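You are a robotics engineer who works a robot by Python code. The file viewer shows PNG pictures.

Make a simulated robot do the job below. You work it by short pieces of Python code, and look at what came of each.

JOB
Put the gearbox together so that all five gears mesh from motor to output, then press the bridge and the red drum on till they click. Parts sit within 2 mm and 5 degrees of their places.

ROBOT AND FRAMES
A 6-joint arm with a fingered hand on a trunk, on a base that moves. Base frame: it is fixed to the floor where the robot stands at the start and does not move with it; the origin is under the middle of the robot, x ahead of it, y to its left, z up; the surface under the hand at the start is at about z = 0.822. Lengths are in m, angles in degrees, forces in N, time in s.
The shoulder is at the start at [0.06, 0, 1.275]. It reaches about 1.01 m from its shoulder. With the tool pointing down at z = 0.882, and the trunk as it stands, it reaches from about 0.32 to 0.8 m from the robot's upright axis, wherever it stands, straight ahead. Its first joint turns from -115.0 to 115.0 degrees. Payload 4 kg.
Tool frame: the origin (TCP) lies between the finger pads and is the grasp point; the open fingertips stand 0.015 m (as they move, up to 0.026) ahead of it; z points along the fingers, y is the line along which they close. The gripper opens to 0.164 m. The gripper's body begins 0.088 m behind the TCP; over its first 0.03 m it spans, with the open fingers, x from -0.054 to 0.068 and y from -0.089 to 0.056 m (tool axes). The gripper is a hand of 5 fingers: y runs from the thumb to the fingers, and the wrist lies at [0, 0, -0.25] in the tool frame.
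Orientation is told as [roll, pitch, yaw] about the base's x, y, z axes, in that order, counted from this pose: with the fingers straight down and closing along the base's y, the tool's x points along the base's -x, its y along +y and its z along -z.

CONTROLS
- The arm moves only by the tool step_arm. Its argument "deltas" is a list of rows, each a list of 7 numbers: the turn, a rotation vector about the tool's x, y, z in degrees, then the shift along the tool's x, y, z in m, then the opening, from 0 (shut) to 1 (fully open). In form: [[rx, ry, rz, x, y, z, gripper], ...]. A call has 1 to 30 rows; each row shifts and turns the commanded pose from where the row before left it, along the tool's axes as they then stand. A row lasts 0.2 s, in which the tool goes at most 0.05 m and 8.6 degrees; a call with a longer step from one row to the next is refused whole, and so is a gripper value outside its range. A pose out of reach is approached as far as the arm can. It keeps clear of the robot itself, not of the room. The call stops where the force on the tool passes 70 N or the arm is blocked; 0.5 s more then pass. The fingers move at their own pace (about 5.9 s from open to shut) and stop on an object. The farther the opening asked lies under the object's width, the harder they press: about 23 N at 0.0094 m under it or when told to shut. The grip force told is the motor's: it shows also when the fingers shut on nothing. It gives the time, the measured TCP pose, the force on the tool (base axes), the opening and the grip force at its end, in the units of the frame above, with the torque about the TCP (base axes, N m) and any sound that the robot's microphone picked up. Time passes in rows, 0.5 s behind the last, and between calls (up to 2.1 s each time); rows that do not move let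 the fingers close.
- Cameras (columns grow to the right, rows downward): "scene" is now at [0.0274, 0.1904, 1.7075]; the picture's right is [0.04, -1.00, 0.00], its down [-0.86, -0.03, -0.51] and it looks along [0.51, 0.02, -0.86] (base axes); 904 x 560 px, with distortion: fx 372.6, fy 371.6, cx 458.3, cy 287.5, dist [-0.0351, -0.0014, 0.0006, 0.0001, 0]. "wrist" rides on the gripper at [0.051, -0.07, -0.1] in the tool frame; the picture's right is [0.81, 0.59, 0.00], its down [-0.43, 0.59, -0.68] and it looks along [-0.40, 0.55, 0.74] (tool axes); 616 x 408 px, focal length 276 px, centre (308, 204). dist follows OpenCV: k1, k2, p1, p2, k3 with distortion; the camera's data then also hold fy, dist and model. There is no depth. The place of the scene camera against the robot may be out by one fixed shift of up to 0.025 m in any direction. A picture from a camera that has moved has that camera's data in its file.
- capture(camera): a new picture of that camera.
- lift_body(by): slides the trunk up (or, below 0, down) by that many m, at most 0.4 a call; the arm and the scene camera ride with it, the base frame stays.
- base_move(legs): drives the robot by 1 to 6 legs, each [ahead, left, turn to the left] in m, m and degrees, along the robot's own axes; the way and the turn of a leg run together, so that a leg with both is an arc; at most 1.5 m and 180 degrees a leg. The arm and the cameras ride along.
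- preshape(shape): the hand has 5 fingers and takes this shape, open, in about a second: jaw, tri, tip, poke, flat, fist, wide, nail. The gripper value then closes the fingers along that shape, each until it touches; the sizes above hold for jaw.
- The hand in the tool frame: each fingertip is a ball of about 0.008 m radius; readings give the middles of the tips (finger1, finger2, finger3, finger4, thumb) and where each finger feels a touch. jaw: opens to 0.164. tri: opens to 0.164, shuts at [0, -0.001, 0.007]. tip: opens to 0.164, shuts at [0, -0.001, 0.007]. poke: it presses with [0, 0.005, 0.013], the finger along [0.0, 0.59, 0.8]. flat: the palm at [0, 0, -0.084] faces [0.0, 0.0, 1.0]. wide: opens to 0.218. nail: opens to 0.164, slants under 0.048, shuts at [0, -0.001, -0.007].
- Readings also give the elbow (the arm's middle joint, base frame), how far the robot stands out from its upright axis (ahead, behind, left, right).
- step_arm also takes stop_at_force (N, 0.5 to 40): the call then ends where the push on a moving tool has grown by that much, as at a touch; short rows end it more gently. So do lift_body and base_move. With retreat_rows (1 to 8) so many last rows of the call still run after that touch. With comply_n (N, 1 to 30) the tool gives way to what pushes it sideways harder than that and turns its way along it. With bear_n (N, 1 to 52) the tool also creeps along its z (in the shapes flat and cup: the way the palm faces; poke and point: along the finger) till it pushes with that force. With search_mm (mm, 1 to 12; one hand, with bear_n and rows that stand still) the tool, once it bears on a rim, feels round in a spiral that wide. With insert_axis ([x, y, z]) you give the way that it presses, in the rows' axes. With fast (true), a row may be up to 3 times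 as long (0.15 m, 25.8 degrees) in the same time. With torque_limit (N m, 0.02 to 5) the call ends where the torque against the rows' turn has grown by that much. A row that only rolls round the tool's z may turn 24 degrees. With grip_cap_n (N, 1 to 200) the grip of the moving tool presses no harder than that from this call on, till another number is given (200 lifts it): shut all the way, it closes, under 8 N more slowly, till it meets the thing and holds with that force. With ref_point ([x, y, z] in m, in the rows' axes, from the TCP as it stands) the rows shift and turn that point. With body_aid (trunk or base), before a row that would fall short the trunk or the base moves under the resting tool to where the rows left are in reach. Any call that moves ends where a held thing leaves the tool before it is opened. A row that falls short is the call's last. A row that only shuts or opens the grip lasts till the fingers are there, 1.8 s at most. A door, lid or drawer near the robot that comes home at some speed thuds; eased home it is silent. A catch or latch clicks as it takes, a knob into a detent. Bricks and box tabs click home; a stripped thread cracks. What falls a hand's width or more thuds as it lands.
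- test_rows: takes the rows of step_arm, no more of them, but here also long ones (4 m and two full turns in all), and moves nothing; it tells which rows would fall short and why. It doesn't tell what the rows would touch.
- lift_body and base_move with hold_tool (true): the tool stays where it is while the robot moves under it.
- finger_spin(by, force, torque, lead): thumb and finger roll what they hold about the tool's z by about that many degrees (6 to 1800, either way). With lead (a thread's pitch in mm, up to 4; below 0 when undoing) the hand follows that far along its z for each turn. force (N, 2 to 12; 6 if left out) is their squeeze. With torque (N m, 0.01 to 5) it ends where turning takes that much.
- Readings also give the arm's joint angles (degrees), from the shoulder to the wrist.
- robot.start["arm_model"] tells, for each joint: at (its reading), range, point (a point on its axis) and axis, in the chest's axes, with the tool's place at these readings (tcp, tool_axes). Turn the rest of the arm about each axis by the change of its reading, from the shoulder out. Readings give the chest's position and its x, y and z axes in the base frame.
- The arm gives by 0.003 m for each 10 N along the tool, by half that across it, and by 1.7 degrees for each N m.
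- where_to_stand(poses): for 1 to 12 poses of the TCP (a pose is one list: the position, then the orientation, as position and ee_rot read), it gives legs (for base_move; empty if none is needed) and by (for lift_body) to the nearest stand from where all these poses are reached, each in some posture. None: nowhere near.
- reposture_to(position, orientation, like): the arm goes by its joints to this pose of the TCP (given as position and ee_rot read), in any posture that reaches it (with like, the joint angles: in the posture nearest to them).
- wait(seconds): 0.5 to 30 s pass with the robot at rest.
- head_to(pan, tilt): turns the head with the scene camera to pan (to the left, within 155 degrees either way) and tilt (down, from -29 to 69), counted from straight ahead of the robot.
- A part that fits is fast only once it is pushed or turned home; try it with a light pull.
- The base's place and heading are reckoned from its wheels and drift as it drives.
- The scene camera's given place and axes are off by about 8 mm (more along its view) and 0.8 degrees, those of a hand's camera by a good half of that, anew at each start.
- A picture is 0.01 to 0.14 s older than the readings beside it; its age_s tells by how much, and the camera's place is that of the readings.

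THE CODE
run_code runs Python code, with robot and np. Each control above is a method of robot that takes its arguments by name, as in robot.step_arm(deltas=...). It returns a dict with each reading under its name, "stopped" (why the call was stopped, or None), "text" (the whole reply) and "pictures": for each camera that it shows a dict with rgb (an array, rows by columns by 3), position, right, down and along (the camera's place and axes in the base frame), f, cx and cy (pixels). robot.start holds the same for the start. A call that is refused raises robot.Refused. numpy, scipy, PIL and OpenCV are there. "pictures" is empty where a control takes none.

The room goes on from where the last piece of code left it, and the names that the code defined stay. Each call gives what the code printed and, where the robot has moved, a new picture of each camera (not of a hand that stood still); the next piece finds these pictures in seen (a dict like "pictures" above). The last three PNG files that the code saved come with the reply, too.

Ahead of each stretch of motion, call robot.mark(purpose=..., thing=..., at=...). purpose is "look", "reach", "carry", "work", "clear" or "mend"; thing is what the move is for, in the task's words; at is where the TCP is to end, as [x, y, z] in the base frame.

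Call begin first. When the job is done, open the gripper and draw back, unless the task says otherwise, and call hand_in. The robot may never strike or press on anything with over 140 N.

Request:
begin()

```text
The code runs in /workdir/runs/start0.
time: 0.0
position: [0.5165, 0.0486, 1.0705]
ee_rot: [0.0, 0.1, 0.0]
ft_force: [-0.4, -0.6, 0.4]
ft_torque: [-0.02, 0.02, 0.0]
finger_gap: 0.1641
finger_force: 0.1
shape: jaw
fingertips: [[0.0844, -0.0279, 0.0068], [0.0529, 0.072, 0.0073], [-0.0532, 0.0735, 0.0068], [-0.0854, -0.0279, 0.0074], [-0.0004, -0.0904, 0.0068]]
joint angles: [-5.9, 19.8, 0.0, 117.7, 0.0, 42.5, -84.0]
elbow: [0.2148, 0.0159, 1.5912]
trunk travel left (down, up): [-0.803, 0.187]
robot x, y, heading: [0.002, 0.0055, -0.1]
stands out: [0.614, 0.308, 0.308, 0.308]
chest position: [0.0012, 0.0022, 1.2754]
chest axes: [[1.0, 0.0, -0.0013], [0.0, 1.0, -0.001], [0.0013, 0.001, 1.0]]
head pan, tilt: [2.2, 59.5]
at 0 s; pictures: scene, wrist
```

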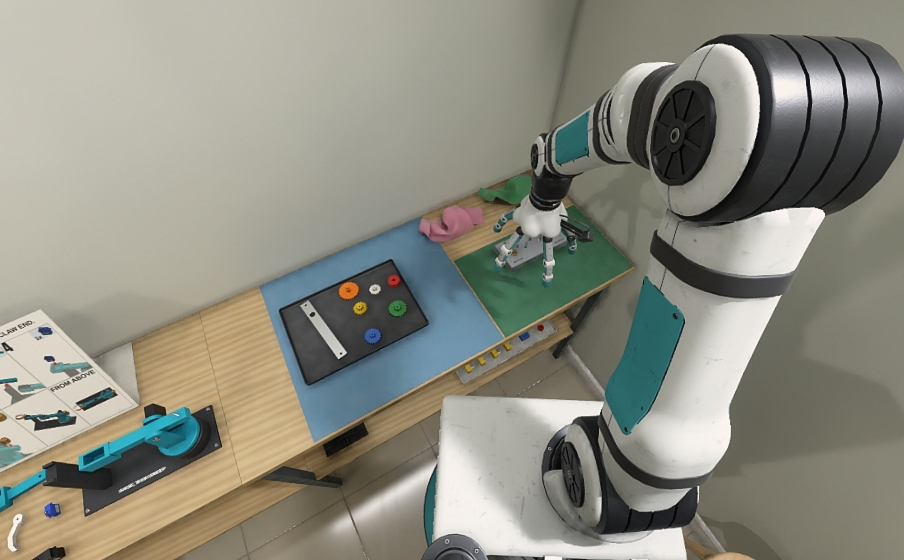

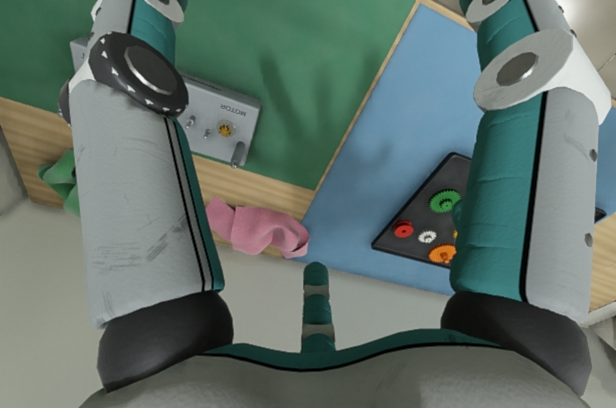

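```python
from PIL import Image
import cv2, json
print({k:v for k,v in robot.start.items() if k not in('pictures','text')})
for k,p in robot.start['pictures'].items():
    print(k,{a:b for a,b in p.items() if a!='rgb'})
def crop(p,box,s,name):
    im=Image.fromarray(p['rgb'] if isinstance(p,dict) else p).crop(box)
    im=im.resize((int(im.width*s),int(im.height*s)),Image.BICUBIC); im.save(name)
S0=robot.start['pictures']['scene'];W0=robot.start['pictures']['wrist']
crop(S0,(270,245,440,395),7,'a.png')
crop(S0,(470,190,620,310),7,'b.png')
crop(W0,(0,0,616,408),2,'c.png')
```

```text
{'stopped': None, 'time': 0.0, 'position': [0.5165, 0.0486, 1.0705], 'ee_rot': [0.0, 0.1, 0.0], 'ft_force': [-0.4, -0.6, 0.4], 'ft_torque': [-0.02, 0.02, 0.0], 'finger_gap': 0.1641, 'finger_force': 0.1, 'shape': 'jaw', 'fingertips': [[0.0844, -0.0279, 0.0068], [0.0529, 0.072, 0.0073], [-0.0532, 0.0735, 0.0068], [-0.0854, -0.0279, 0.0074], [-0.0004, -0.0904, 0.0068]], 'joint angles': [-5.9, 19.8, 0.0, 117.7, 0.0, 42.5, -84.0], 'elbow': [0.2148, 0.0159, 1.5912], 'trunk travel left (down, up)': [-0.803, 0.187], 'robot x, y, heading': [0.002, 0.0055, -0.1], 'stands out': [0.614, 0.308, 0.308, 0.308], 'chest position': [0.0012, 0.0022, 1.2754], 'chest axes': [[1.0, 0.0, -0.0013], [0.0, 1.0, -0.001], [0.0013, 0.001, 1.0]], 'head pan, tilt': [2.2, 59.5], 'arm_model': {'at': [-5.95, 19.84, 0.0, 117.69, -0.01, 42.45, -84.05], 'range': [[-112.0, 112.0], [-18.0, 155.0], [0.0, 0.0], [2.0, 147.0], [-164.0, 164.0], [-81.0, 81.0], [-172.0, 172.0]], 'point': [[0.0585, -0.0012, -0.0996], [0.0584, -0.0013, 0.0004], [0.094, 0.0023, 0.1], [0.2135, 0.0146, 0.3192], [0.329, 0.0267, 0.2503], [0.5139, 0.0461, 0.0477], [0.514, 0.0462, -0.0223]], 'axis': [[0.0013, 0.001, -1.0], [-0.1036, 0.9946, 0.0009], [0.0, 0.0, 0.0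], [-0.1036, 0.9946, 0.0009], [0.6725, 0.0707, -0.7367], [-0.1037, 0.9946, 0.0008], [0.0015, 0.001, -1.0]], 'slides': [False, False, False, False, False, False, False], 'tcp': [0.5143, 0.0464, -0.2023], 'tool_axes': [[-1.0, 0.0, -0.0015], [0.0, 1.0, 0.001], [0.0015, 0.001, -1.0]]}}
scene {'position': array([0.0274, 0.1904, 1.7075]), 'right': array([ 0.0383, -0.9993,  0.001 ]), 'down': array([-0.8615, -0.0336, -0.5066]), 'along': array([ 0.5063,  0.0186, -0.8622]), 'f': 372.6, 'cx': 458.3, 'cy': 287.5, 'fy': 371.6, 'dist': array([-0.0351, -0.0014,  0.0006,  0.0001,  0.    ]), 'model': 'radial', 'age_s': 0.044}
wrist {'position': array([ 0.4654, -0.02  ,  1.1702]), 'right': array([-8.099e-01,  5.865e-01, -8.000e-04]), 'down': array([0.4312, 0.5964, 0.677 ]), 'along': array([ 0.3976,  0.5481, -0.736 ]), 'f': 276.3, 'cx': 308.0, 'cy': 204.0, 'age_s': 0.04}
at 0 s; pictures: a.png, b.png, c.png
```

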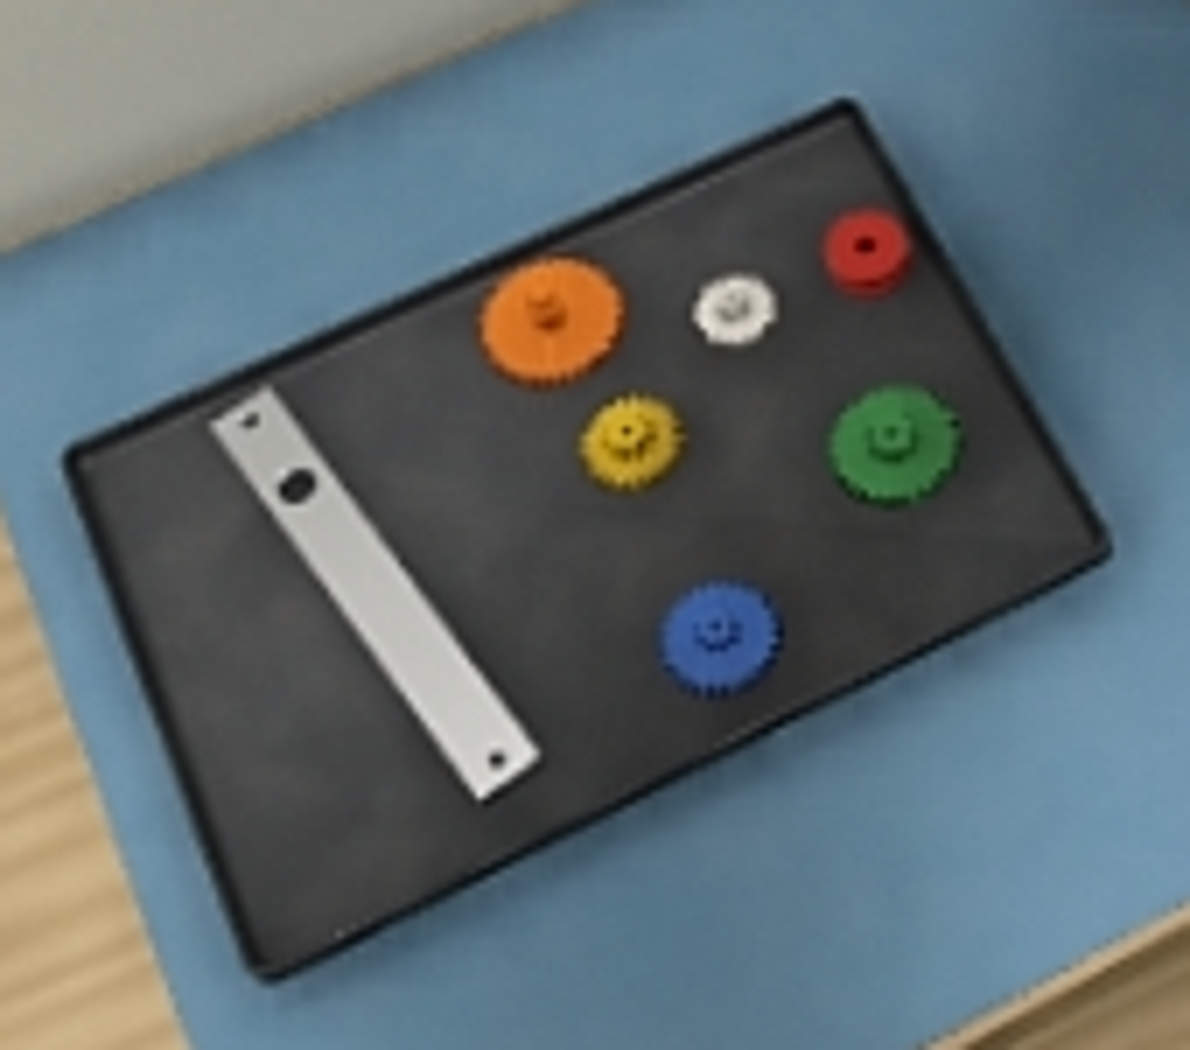

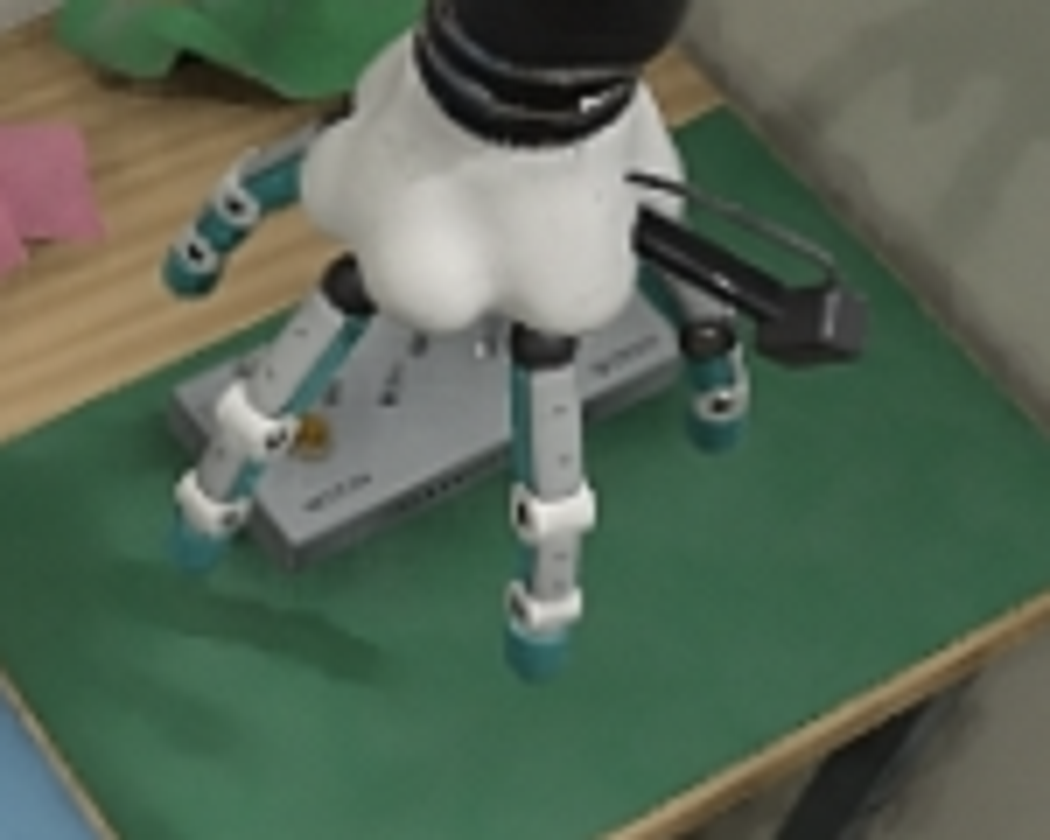

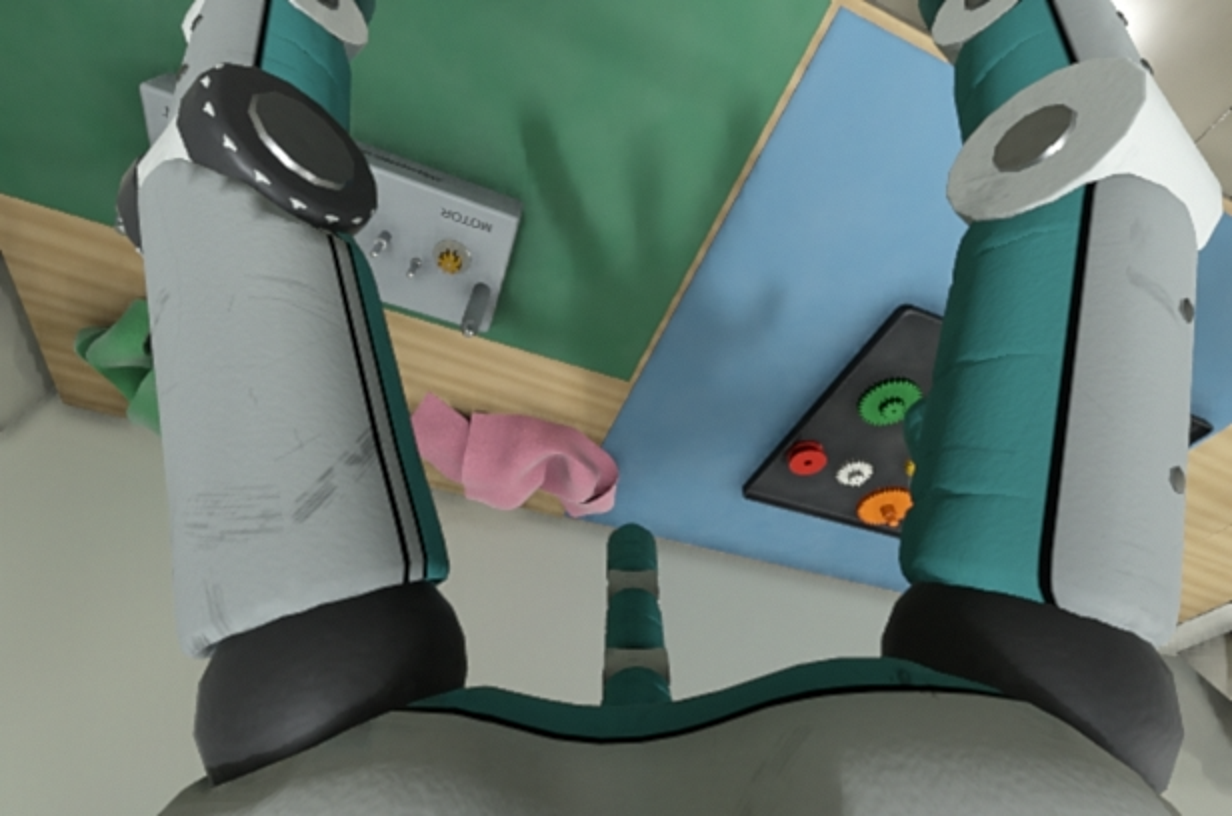

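```python
from scipy.spatial.transform import Rotation as Rot
from scipy.optimize import least_squares
np.set_printoptions(precision=4,suppress=True,linewidth=160)
def camR(p):
    M=np.array([p['right'],p['down'],p['along']],float).T
    U,_,Vt=np.linalg.svd(M); return U@Vt
def Kd(p):
    K=np.array([[p['f'],0,p['cx']],[0,p.get('fy',p['f']),p['cy']],[0,0,1.]])
    return K,np.array(p.get('dist',np.zeros(5)),float)
def ray(p,uv):
    K,d=Kd(p); n=cv2.undistortPoints(np.array(uv,float).reshape(-1,1,2),K,d).reshape(-1,2)
    r=np.c_[n,np.ones(len(n))]@camR(p).T
    return r/np.linalg.norm(r,axis=1)[:,None]
def bp(p,uv,z):
    r=ray(p,uv);o=np.array(p['position']); t=(z-o[2])/r[:,2]
    return (o+r*t[:,None]).squeeze()
def proj(p,X):
    K,d=Kd(p);X=np.array(X,float).reshape(-1,3); c=(X-p['position'])@camR(p)
    return cv2.projectPoints(c,np.zeros(3),np.zeros(3),K,d)[0].reshape(-1,2).squeeze()
def tri(obs):
    A=np.zeros((3,3));b=np.zeros(3)
    for p,uv in obs:
        r=ray(p,uv)[0];M=np.eye(3)-np.outer(r,r);A+=M;b+=M@p['position']
    X=np.linalg.solve(A,b)
    return X,[np.round(proj(p,X)-uv,1) for p,uv in obs]
pts={'orange':(552,320),'white':(735,310),'red':(866,247),'yellow':(630,440),'green':(895,445),'blue':(720,637),'bh1':(250,421),'bh2':(296,487),'bh3':(497,760),'t1':(68,455),'t2':(848,100),'t3':(1108,545),'t4':(265,978)}
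for k,v in pts.items():
    print(k,bp(S0,(270+v[0]/7-.5,245+v[1]/7-.5),0.83))
for k,v in {'motor':(312,437),'c1':(290,545),'c2':(172,392),'c3':(690,340)}.items():
    print(k,bp(S0,(470+v[0]/7-.5,190+v[1]/7-.5),0.845))
print(tri([(S0,(470+312/7-.5,190+437/7-.5)),(W0,(225,130))]))
print(tri([(S0,(470+290/7-.5,190+545/7-.5)),(W0,(261,107))]))
print(tri([(S0,(270+866/7-.5,245+247/7-.5)),(W0,(403.5,231))]))
print(tri([(S0,(270+848/7-.5,245+100/7-.5)),(W0,(372,246))]))
for uv in [(316,444),(507,340),(635,269),(420,218),(260,287)]: print(bp(S0,uv,0.822))
```

```text
orange [0.5225 0.5086 0.83  ]
white [0.5297 0.4378 0.83  ]
red [0.5605 0.3903 0.83  ]
yellow [0.4713 0.469  0.83  ]
green [0.4731 0.3681 0.83  ]
blue [0.3923 0.4223 0.83  ]
bh1 [0.4736 0.6164 0.83  ]
bh2 [0.4464 0.5919 0.83  ]
bh3 [0.3421 0.4945 0.83  ]
t1 [0.4563 0.6828 0.83  ]
t2 [0.6308 0.4067 0.83  ]
t3 [0.4347 0.2842 0.83  ]
t4 [0.2607 0.5588 0.83  ]
motor [0.6579 0.0547 0.845 ]
c1 [0.6046 0.0655 0.845 ]
c2 [0.6784 0.1115 0.845 ]
c3 [ 0.7145 -0.1055  0.845 ]
(array([0.6512, 0.055 , 0.8504]), [array([0.2, 0.8]), array([-0.8,  1.7])])
(array([0.5984, 0.0631, 0.8458]), [array([1. , 1.7]), array([-1.1,  4.6])])
(array([0.5495, 0.3862, 0.8381]), [array([0.5, 1.9]), array([-1.5,  2.6])])
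(array([0.6218, 0.4041, 0.8294]), [array([0.5, 2.7]), array([-2. ,  3.4])])
[0.1298 0.5109 0.822 ]
[0.3968 0.0795 0.822 ]
[ 0.6289 -0.2941  0.822 ]
[0.7934 0.3378 0.822 ]
[0.5277 0.7616 0.822 ]
at 0 s; pictures: none, as the robot has not moved
```

```python
crop(W0,(380,175,470,275),10,'a.png')
crop(W0,(170,70,280,180),9,'b.png')
print(robot.start['text'])
print([m for m in dir(robot) if not m.startswith('_')])
```

```text
time: 0.0
position: [0.5165, 0.0486, 1.0705]
ee_rot: [0.0, 0.1, 0.0]
ft_force: [-0.4, -0.6, 0.4]
ft_torque: [-0.02, 0.02, 0.0]
finger_gap: 0.1641
finger_force: 0.1
shape: jaw
fingertips: [[0.0844, -0.0279, 0.0068], [0.0529, 0.072, 0.0073], [-0.0532, 0.0735, 0.0068], [-0.0854, -0.0279, 0.0074], [-0.0004, -0.0904, 0.0068]]
joint angles: [-5.9, 19.8, 0.0, 117.7, 0.0, 42.5, -84.0]
elbow: [0.2148, 0.0159, 1.5912]
trunk travel left (down, up): [-0.803, 0.187]
robot x, y, heading: [0.002, 0.0055, -0.1]
stands out: [0.614, 0.308, 0.308, 0.308]
chest position: [0.0012, 0.0022, 1.2754]
chest axes: [[1.0, 0.0, -0.0013], [0.0, 1.0, -0.001], [0.0013, 0.001, 1.0]]
head pan, tilt: [2.2, 59.5]
['Refused', 'start']
at 0 s; pictures: a.png, b.png
```

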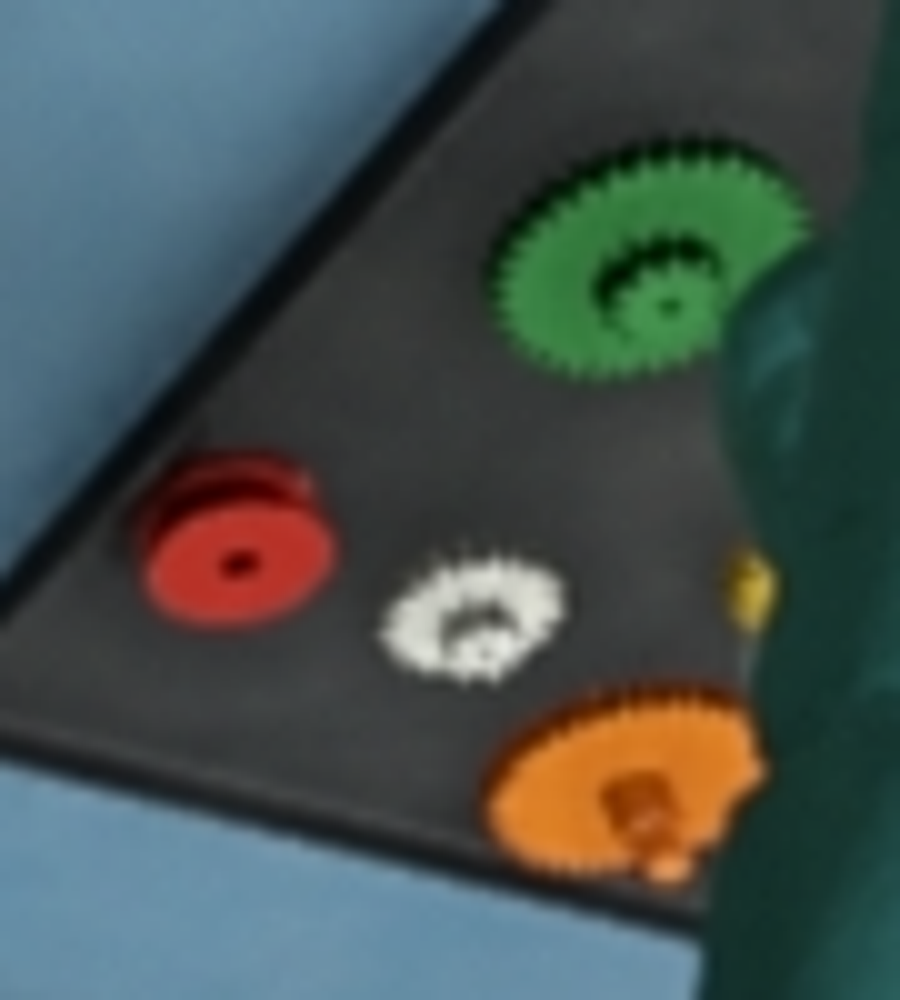

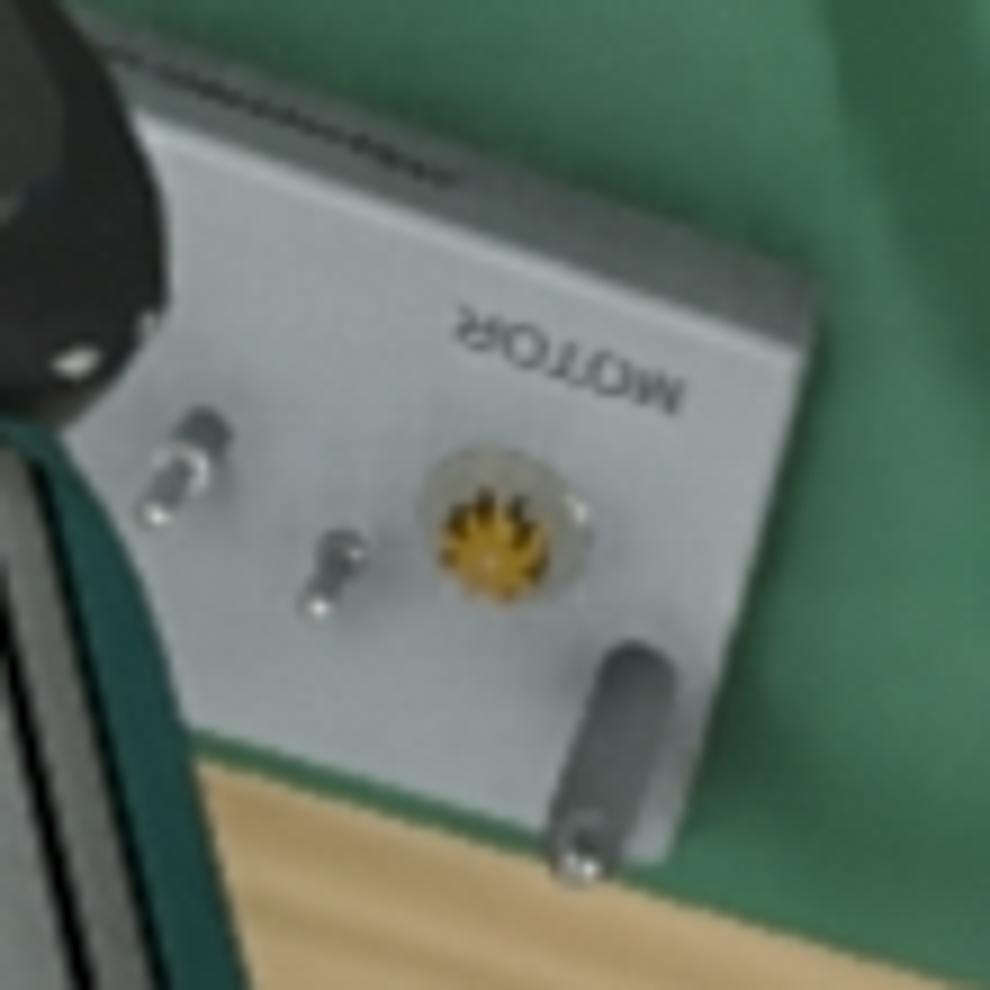

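```python
R0=np.diag([-1.,1,-1])
def Rof(e): return Rot.from_euler('xyz',e,degrees=True).as_matrix()@R0
ST={'r':robot.start,'g':1.0}
LOG=[]
def show(r):
    print({k:r.get(k) for k in ('time','position','ee_rot','ft_force','ft_torque','finger_gap','finger_force','stopped')})
    known=('time','position','ee_rot','ft_force','ft_torque','finger_gap','finger_force','shape','joint angles','elbow','trunk travel','robot x','stands out','chest','head pan')
    for l in r['text'].split('\n'):
        if not l.startswith(known): print('   ',l)
def rows_from(poses,p0=None,Rs=None):
    r=ST['r']; p=np.array(r['position'] if p0 is None else p0,float); R=Rof(r['ee_rot']) if Rs is None else Rs
    rows=[]
    for q,Q,g in poses:
        rv=Rot.from_matrix(R.T@Q).as_rotvec(degrees=True); d=R.T@(q-p)
        rows.append([*map(float,rv),*map(float,d),float(g)]); p,R=q,Q
    return rows
def path(way,e1,g=None,v=0.035,w=7.0,nmin=2,rad=0.03,rspan=(0,1)):
    r=ST['r']; P=[np.array(r['position'],float)]+[np.array(x,float) for x in way]
    D=[P[0]]
    for i in range(1,len(P)-1):
        a,b,c=P[i-1],P[i],P[i+1]; la,lc=np.linalg.norm(a-b),np.linalg.norm(c-b)
        A=b+(a-b)/la*min(rad,la*.5);C=b+(c-b)/lc*min(rad,lc*.5)
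        D+=[(1-t)**2*A+2*t*(1-t)*b+t*t*C for t in np.linspace(0,1,12)]
    D.append(P[-1]);D=np.array(D); s=np.r_[0,np.cumsum(np.linalg.norm(np.diff(D,axis=0),axis=1)+1e-9)]
    Ra=Rof(r['ee_rot']); rv=Rot.from_matrix(Rof(e1)@Ra.T).as_rotvec()
    g=ST['g'] if g is None else g
    for n in range(nmin,61):
        t=(np.arange(n)+.5); vel=np.minimum(1,np.minimum(t,n-t)/2.5); u=np.cumsum(vel)/vel.sum()
        ur=np.clip((u-rspan[0])/(rspan[1]-rspan[0]),0,1)
        if np.diff(np.r_[0,u]).max()*s[-1]<=v and np.diff(np.r_[0,ur]).max()*np.degrees(np.linalg.norm(rv))<=w: break
    return rows_from([(np.array([np.interp(x*s[-1],s,D[:,k]) for k in range(3)]),Rot.from_rotvec(rv*y).as_matrix()@Ra,g) for x,y in zip(u,ur)])
def step(rows,**k):
    r=robot.step_arm(deltas=rows,**k); ST['r']=r; ST['g']=rows[-1][6]; LOG.append(r); show(r); return r
def go(way,e1,g=None,v=0.035,w=7.0,nmin=2,rad=0.03,rspan=(0,1),**k):
    return step(path(way,e1,g,v,w,nmin,rad,rspan),**k)
PICS={}
def cap(name,cam='wrist'):
    p=robot.capture(camera=cam)['pictures'][cam]; p=dict(p); p['tcp']=np.array(ST['r']['position']);p['e']=np.array(ST['r']['ee_rot']);p['tips']=np.array(ST['r']['fingertips']); PICS[name]=p; return p
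W0['tcp']=np.array(robot.start['position']);W0['e']=np.array(robot.start['ee_rot']);PICS['w0']=W0
T=[0.665,-0.015,0.965]
robot.mark(purpose='look',thing='gearbox shafts',at=T)
r=go([T],[0,0,-22])
print(r['pictures'].keys())
W1=cap('w1'); crop(W1,(150,30,490,260),4,'a.png')
```

```text
{'time': 2.2, 'position': [0.6651, -0.0139, 0.9647], 'ee_rot': [0.0, 0.0, -21.7], 'ft_force': [0.7, 0.3, -0.8], 'ft_torque': [-0.01, 0.0, 0.02], 'finger_gap': 0.1641, 'finger_force': 0.0, 'stopped': None}
    fingertips: [[0.0844, -0.0279, 0.0068], [0.0529, 0.072, 0.0073], [-0.0532, 0.0735, 0.0068], [-0.0854, -0.0279, 0.0074], [-0.0004, -0.0904, 0.0068]]
    joints allow a turn about the tool's z of: [240.0, -100.0]
dict_keys([])
at 2 s; pictures: scene, wrist, a.png
```

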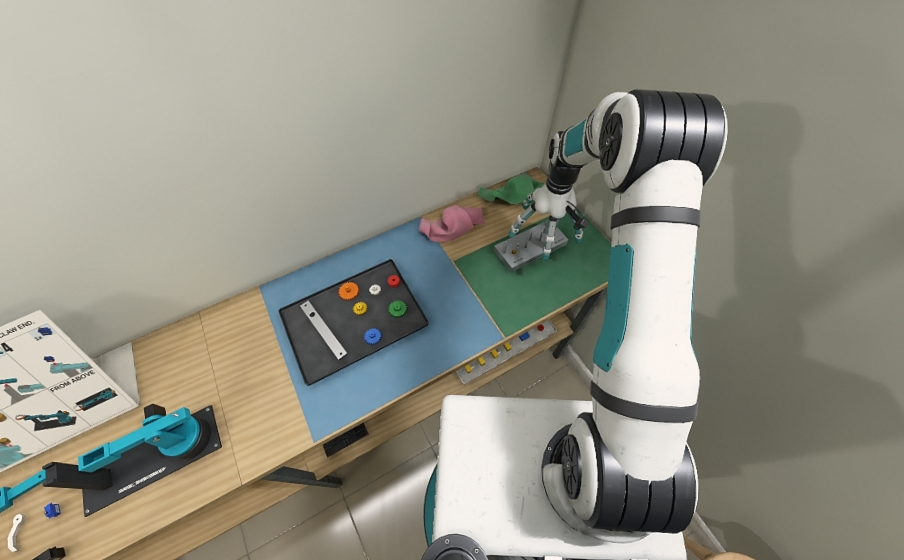

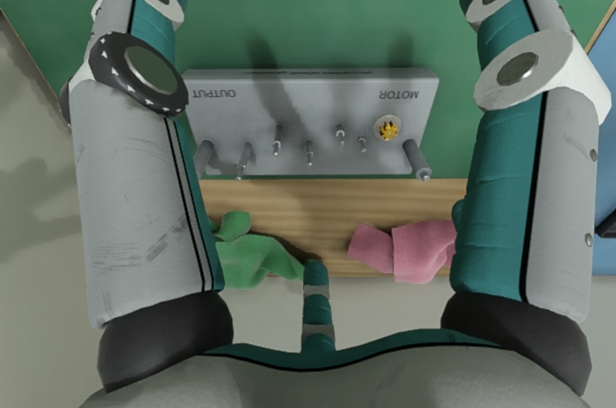

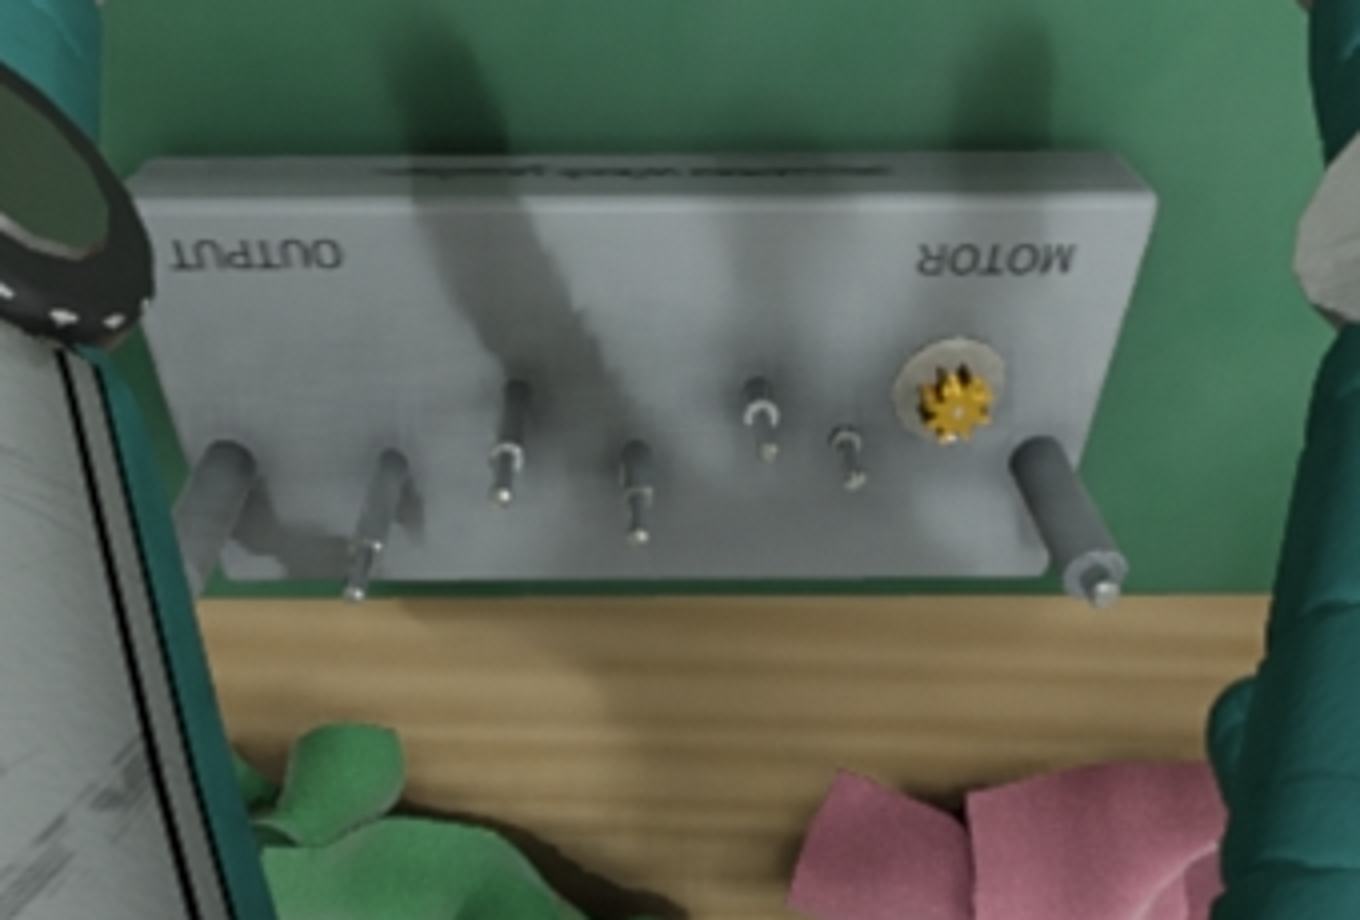

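```python
from PIL import ImageDraw
def capn(name,n=4,cam='wrist'):
    p=cap(name,cam); a=[p['rgb'].astype(float)]+[robot.capture(camera=cam)['pictures'][cam]['rgb'].astype(float) for _ in range(n-1)]
    p['rgb']=np.clip(np.mean(a,0)+.5,0,255).astype(np.uint8); return p
def zoom(p,box,s,name,marks=(),lines=(),gain=1.0,tick=10):
    a=np.clip(p['rgb'].astype(float)*gain,0,255).astype(np.uint8)
    im=Image.fromarray(a).crop(box); im=im.resize((int(im.width*s),int(im.height*s)),Image.BICUBIC); d=ImageDraw.Draw(im)
    f=lambda u,v:((u-box[0]+.5)*s,(v-box[1]+.5)*s)
    for u in range(-(-box[0]//tick)*tick,box[2],tick):
        x,_=f(u,0); d.line([(x,0),(x,8)],fill='yellow'); d.text((x+2,8),str(u),fill='yellow')
    for v in range(-(-box[1]//tick)*tick,box[3],tick):
        _,y=f(0,v); d.line([(0,y),(8,y)],fill='yellow'); d.text((10,y-5),str(v),fill='yellow')
    for u,v in marks:
        x,y=f(u,v); d.line([(x-5,y),(x+5,y)],fill='red'); d.line([(x,y-5),(x,y+5)],fill='red')
    for L in lines: d.line([f(*q) for q in L],fill='magenta')
    im.save(name)
W1=capn('w1'); S1=capn('s1',4,'scene')
print(robot.capture(camera='wrist')['text'])
zoom(W1,(320,100,440,190),11,'a.png',gain=1.3); zoom(W1,(190,110,325,190),10,'b.png',gain=1.4); zoom(S1,(485,205,585,280),12,'c.png',gain=1.3)
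print({a:b for a,b in W1.items() if a!='rgb'})
```

```text
taken
{'position': array([ 0.5916, -0.0609,  1.0645]), 'right': array([-0.5337,  0.8456, -0.0012]), 'down': array([0.6214, 0.3932, 0.6776]), 'along': array([ 0.5735,  0.3609, -0.7354]), 'f': 276.3, 'cx': 308.0, 'cy': 204.0, 'age_s': 0.016, 'tcp': array([ 0.6651, -0.0139,  0.9647]), 'e': array([  0. ,   0. , -21.7]), 'tips': array([[ 0.0844, -0.0279,  0.0068],
       [ 0.0529,  0.072 ,  0.0073],
       [-0.0532,  0.0735,  0.0068],
       [-0.0854, -0.0279,  0.0074],
       [-0.0004, -0.0904,  0.0068]])}
at 2 s; pictures: a.png, b.png, c.png
```

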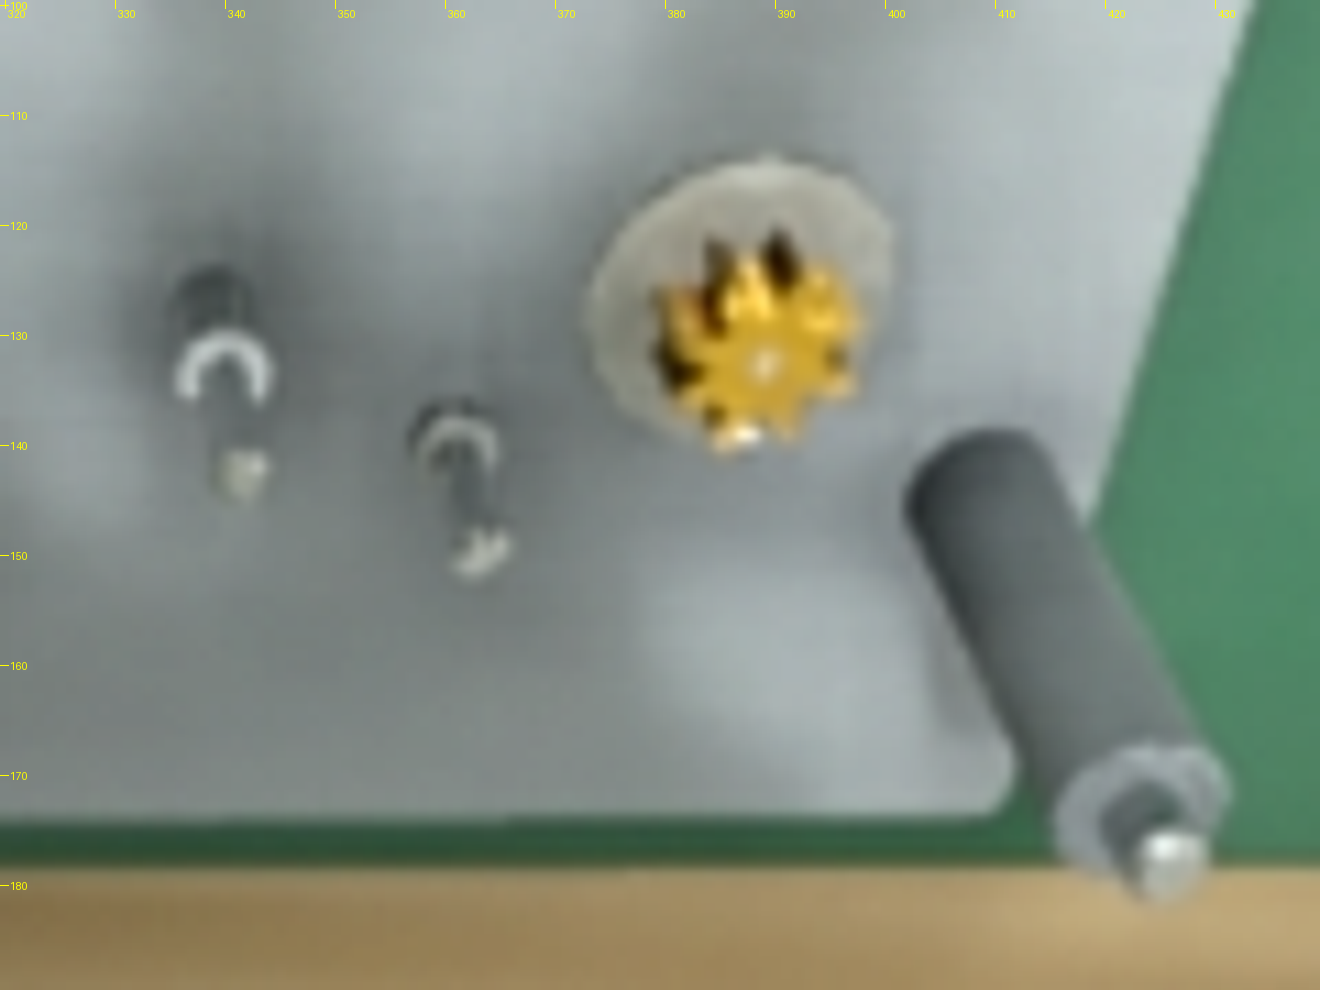

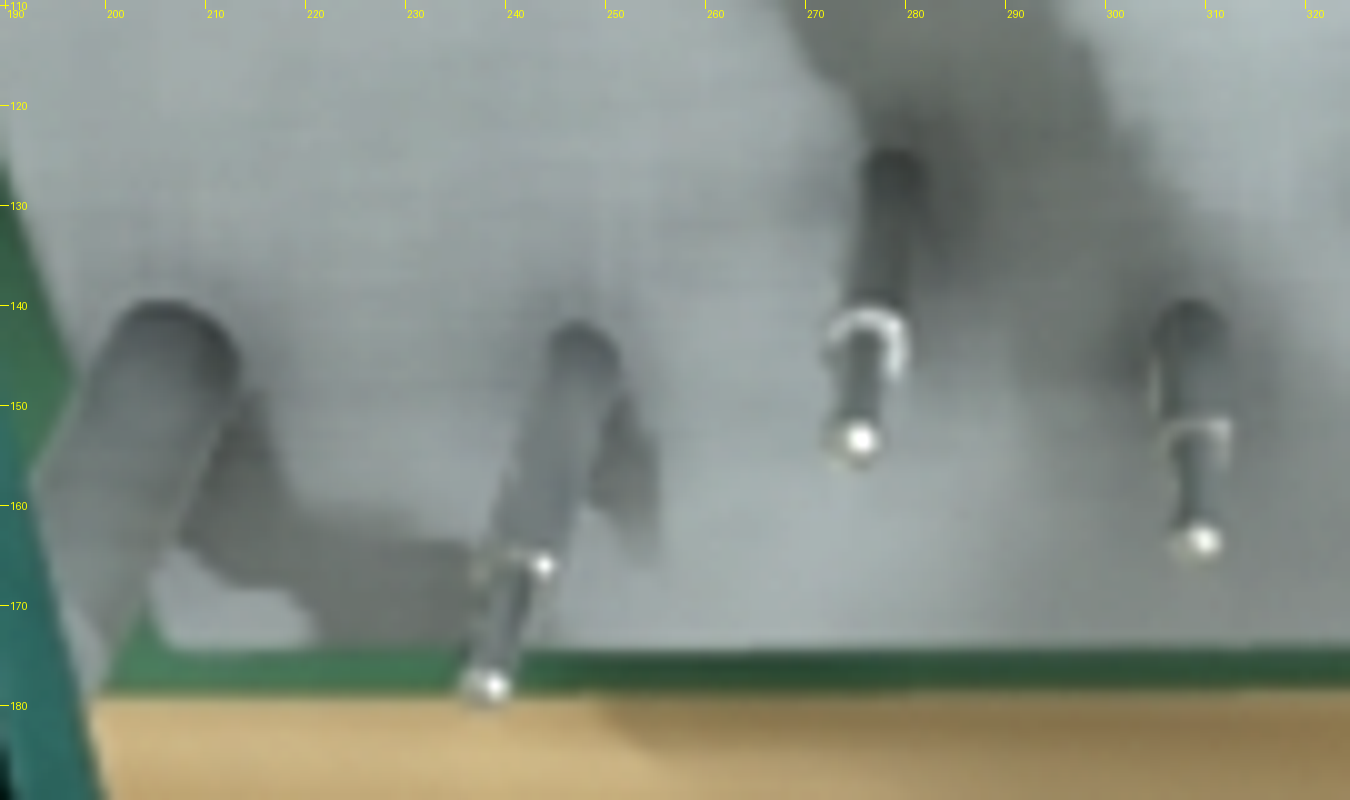

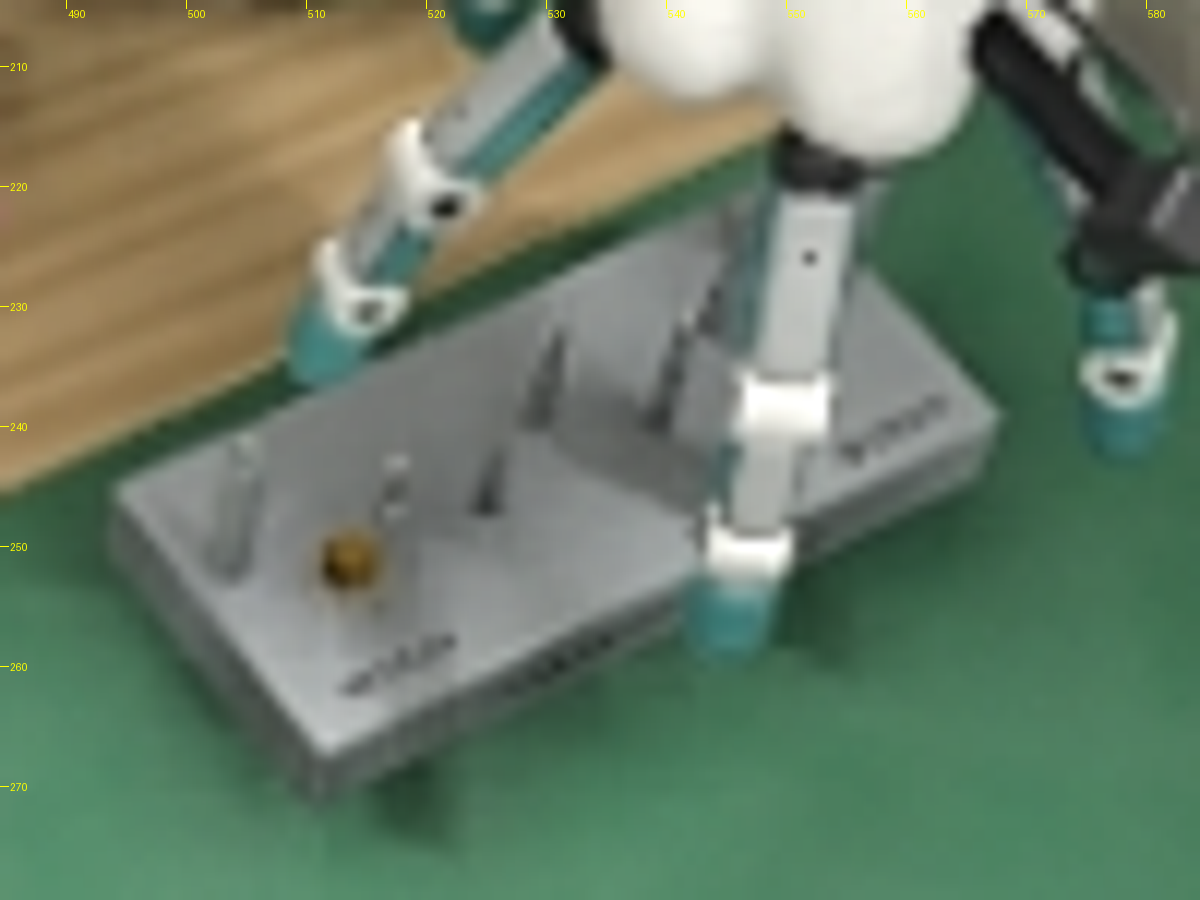

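```python
def z2(box,s): return lambda x,y:(box[0]+x/s-.5,box[1]+y/s-.5)
fa=z2((320,100),11); fb=z2((190,110),10); f0=z2((170,70),9); f4=z2((150,30),4)
OBS={}
def ob(pt,pic,uv): OBS.setdefault(pt,{})[pic]=uv
ob('motor_t','w1',fa(765,363));ob('motor_t','w0',f0(491,561))
ob('s1_t','w1',fa(480,553));ob('s1_t','w0',f0(316,605))
ob('s2_t','w1',fa(241,474));ob('s2_t','w0',f0(156,512))
ob('p1_t','w1',fa(1168,865));ob('p1_t','w0',f0(579,866))
ob('p1_c','w1',fa(1142,810));ob('p1_c','w0',f0(587,845))
ob('cA','w1',f4(1158,198));ob('cA','w0',f0(808,350))
ob('s2_c','w1',fa(224,376));ob('s2_c','w0',f0(183,468))
for k,o in OBS.items(): print(k,tri([(PICS[a],b) for a,b in o.items()]))
zp=0.846
base={'motor':fa(738,300),'s1':fa(452,437),'s2':fa(211,305),'s3':fb(1190,332),'s4':fb(895,182),'s5':fb(583,355),'p1':fa(980,495),'p2':fb(172,362)}
tops={'motor':[fa(765,363)],'s1':[fa(457,455),fa(480,553)],'s2':[fa(224,376),fa(241,474)],'s3':[fb(1193,450),fb(1197,543)],'s4':[fb(868,348),fb(855,442)],'s5':[fb(512,578),fb(486,688)],'p1':[fa(1142,810),fa(1168,865)],'p2':[]}
def hgt(p,uv,xy):
    r=ray(p,uv)[0];o=p['position'];t=((xy[:2]-o[:2])@r[:2])/(r[:2]@r[:2]); return o[2]+t*r[2]
prev=None
for k,uv in base.items():
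    X=bp(W1,uv,zp); print(k,X,None if prev is None else round(np.linalg.norm(X-prev),4),[round(hgt(W1,t,X)-zp,4) for t in tops[k]]); prev=X
```

```text
motor_t (array([0.6496, 0.0546, 0.8554]), [array([-0.1, -1.3]), array([-0.1,  0.9])])
s1_t (array([0.6711, 0.0438, 0.8613]), [array([-0.1, -1.7]), array([-0.2,  1.1])])
s2_t (array([0.6723, 0.021 , 0.8688]), [array([-0.2, -1.7]), array([-0.1,  1.2])])
p1_t (array([0.6516, 0.0834, 0.8944]), [array([ 0.1, -1.9]), array([-0.3,  1.2])])
p1_c (array([0.6518, 0.0836, 0.8883]), [array([ 0. , -1.3]), array([-0.2,  0.8])])
cA (array([0.5989, 0.0619, 0.8424]), [array([-0.3, -2.4]), array([-0. ,  1.5])])
s2_c (array([0.6719, 0.0204, 0.8567]), [array([-0.2, -1.1]), array([-0. ,  0.7])])
motor [0.6502 0.0552 0.846 ] None [np.float64(0.01)]
s1 [0.6713 0.0441 0.846 ] 0.0239 [np.float64(0.0028), np.float64(0.0173)]
s2 [0.6724 0.0208 0.846 ] 0.0233 [np.float64(0.0113), np.float64(0.0256)]
s3 [0.6988 0.007  0.846 ] 0.0298 [np.float64(0.0193), np.float64(0.033)]
s4 [ 0.7001 -0.0222  0.846 ] 0.0292 [np.float64(0.0274), np.float64(0.0409)]
s5 [ 0.73   -0.0379  0.846 ] 0.0338 [np.float64(0.0346), np.float64(0.0489)]
p1 [0.6524 0.0838 0.846 ] 0.1443 [np.float64(0.0431), np.float64(0.0495)]
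p2 [ 0.7504 -0.0689  0.846 ] 0.1815 []
at 2 s; pictures: none, as the robot has not moved
```

```python
Rt=Rof(W1['e']); CAMt=Rt.T@(W1['position']-W1['tcp']); CAMR=Rt.T@camR(W1); print(CAMt,CAMR)
Rt=Rof(W0['e']); print(Rt.T@(W0['position']-W0['tcp']), Rt.T@camR(W0))
def simcam(T,e):
    R=Rof(e);M=R@CAMR
    return dict(position=np.array(T)+R@CAMt,right=M[:,0],down=M[:,1],along=M[:,2],f=276.3,cx=308.,cy=204.)
G0={k:bp(S0,(270+v[0]/7-.5,245+v[1]/7-.5),0.832)+[-.006,-.001,0] for k,v in pts.items()}
for T,y in [((0.45,0.40,0.95),10),((0.45,0.41,0.94),0),((0.44,0.41,0.94),-10),((0.46,0.41,0.94),20)]:
    c=simcam(T,[0,0,y]); print(T,y,{k:proj(c,v).round().tolist() for k,v in G0.items() if k[0]!='t'})
```

```text
[ 0.0509 -0.0708 -0.0998] [[ 0.8086 -0.432  -0.3994]
 [ 0.5884  0.5951  0.5474]
 [ 0.0012 -0.6776  0.7354]]
[ 0.0513 -0.0686 -0.0996] [[ 0.8099 -0.43   -0.3988]
 [ 0.5865  0.5964  0.548 ]
 [ 0.0022 -0.6778  0.7353]]
(0.45, 0.4, 0.95) 10 {'orange': [298.0, 212.0], 'white': [257.0, 166.0], 'red': [198.0, 139.0], 'yellow': [326.0, 168.0], 'green': [270.0, 68.0], 'blue': [396.0, 86.0], 'bh1': [370.0, 254.0], 'bh2': [386.0, 236.0], 'bh3': [473.0, 136.0]}
(0.45, 0.41, 0.94) 0 {'orange': [313.0, 213.0], 'white': [262.0, 172.0], 'red': [199.0, 153.0], 'yellow': [334.0, 164.0], 'green': [254.0, 69.0], 'blue': [393.0, 63.0], 'bh1': [398.0, 248.0], 'bh2': [412.0, 227.0], 'bh3': [494.0, 103.0]}
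(0.44, 0.41, 0.94) -10 {'orange': [325.0, 216.0], 'white': [269.0, 184.0], 'red': [208.0, 174.0], 'yellow': [336.0, 166.0], 'green': [242.0, 89.0], 'blue': [375.0, 59.0], 'bh1': [419.0, 240.0], 'bh2': [430.0, 218.0], 'bh3': [492.0, 80.0]}
(0.46, 0.41, 0.94) 20 {'orange': [283.0, 207.0], 'white': [248.0, 152.0], 'red': [187.0, 111.0], 'yellow': [322.0, 165.0], 'green': [283.0, 46.0], 'blue': [410.0, 91.0], 'bh1': [349.0, 259.0], 'bh2': [368.0, 243.0], 'bh3': [472.0, 155.0]}
at 2 s; pictures: none, as the robot has not moved
```

```python
T=[0.445,0.41,0.94]
robot.mark(purpose='reach',thing='yellow gear',at=T)
r=robot.preshape(shape='tri'); ST['r']=r; show(r)
r=go([T],[0,0,-5],g=0.6,v=0.04)
W2=capn('w2'); S2=capn('s2',4,'scene'); zoom(W2,(160,20,510,270),4,'a.png',tick=20)
```

```text
{'time': 3.1, 'position': [0.6652, -0.0142, 0.9647], 'ee_rot': [0.0, -0.1, -22.1], 'ft_force': [-1.0, -0.9, -0.5], 'ft_torque': [0.01, -0.03, -0.02], 'finger_gap': 0.1641, 'finger_force': 0.1, 'stopped': None}
    fingertips: [[0.1122, -0.0357, -0.0097], [0.0529, 0.072, 0.0073], [-0.0532, 0.0735, 0.0068], [-0.1118, -0.0357, -0.0101], [-0.0004, -0.0904, 0.0068]]
{'time': 7.2, 'position': [0.4432, 0.4075, 0.9431], 'ee_rot': [-0.2, -0.1, -4.8], 'ft_force': [0.5, -0.1, 0.3], 'ft_torque': [-0.03, 0.04, -0.01], 'finger_gap': 0.0987, 'finger_force': 0.0, 'stopped': None}
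    fingertips: [[0.1125, -0.0368, -0.0112], [0.034, 0.0469, 0.0072], [-0.0344, 0.0459, 0.0073], [-0.1126, -0.0374, -0.0109], [0.0003, -0.0567, 0.0053]]
    joints allow a turn about the tool's z of: [210.0, -130.0]
at 7 s; pictures: scene, wrist, a.png
```

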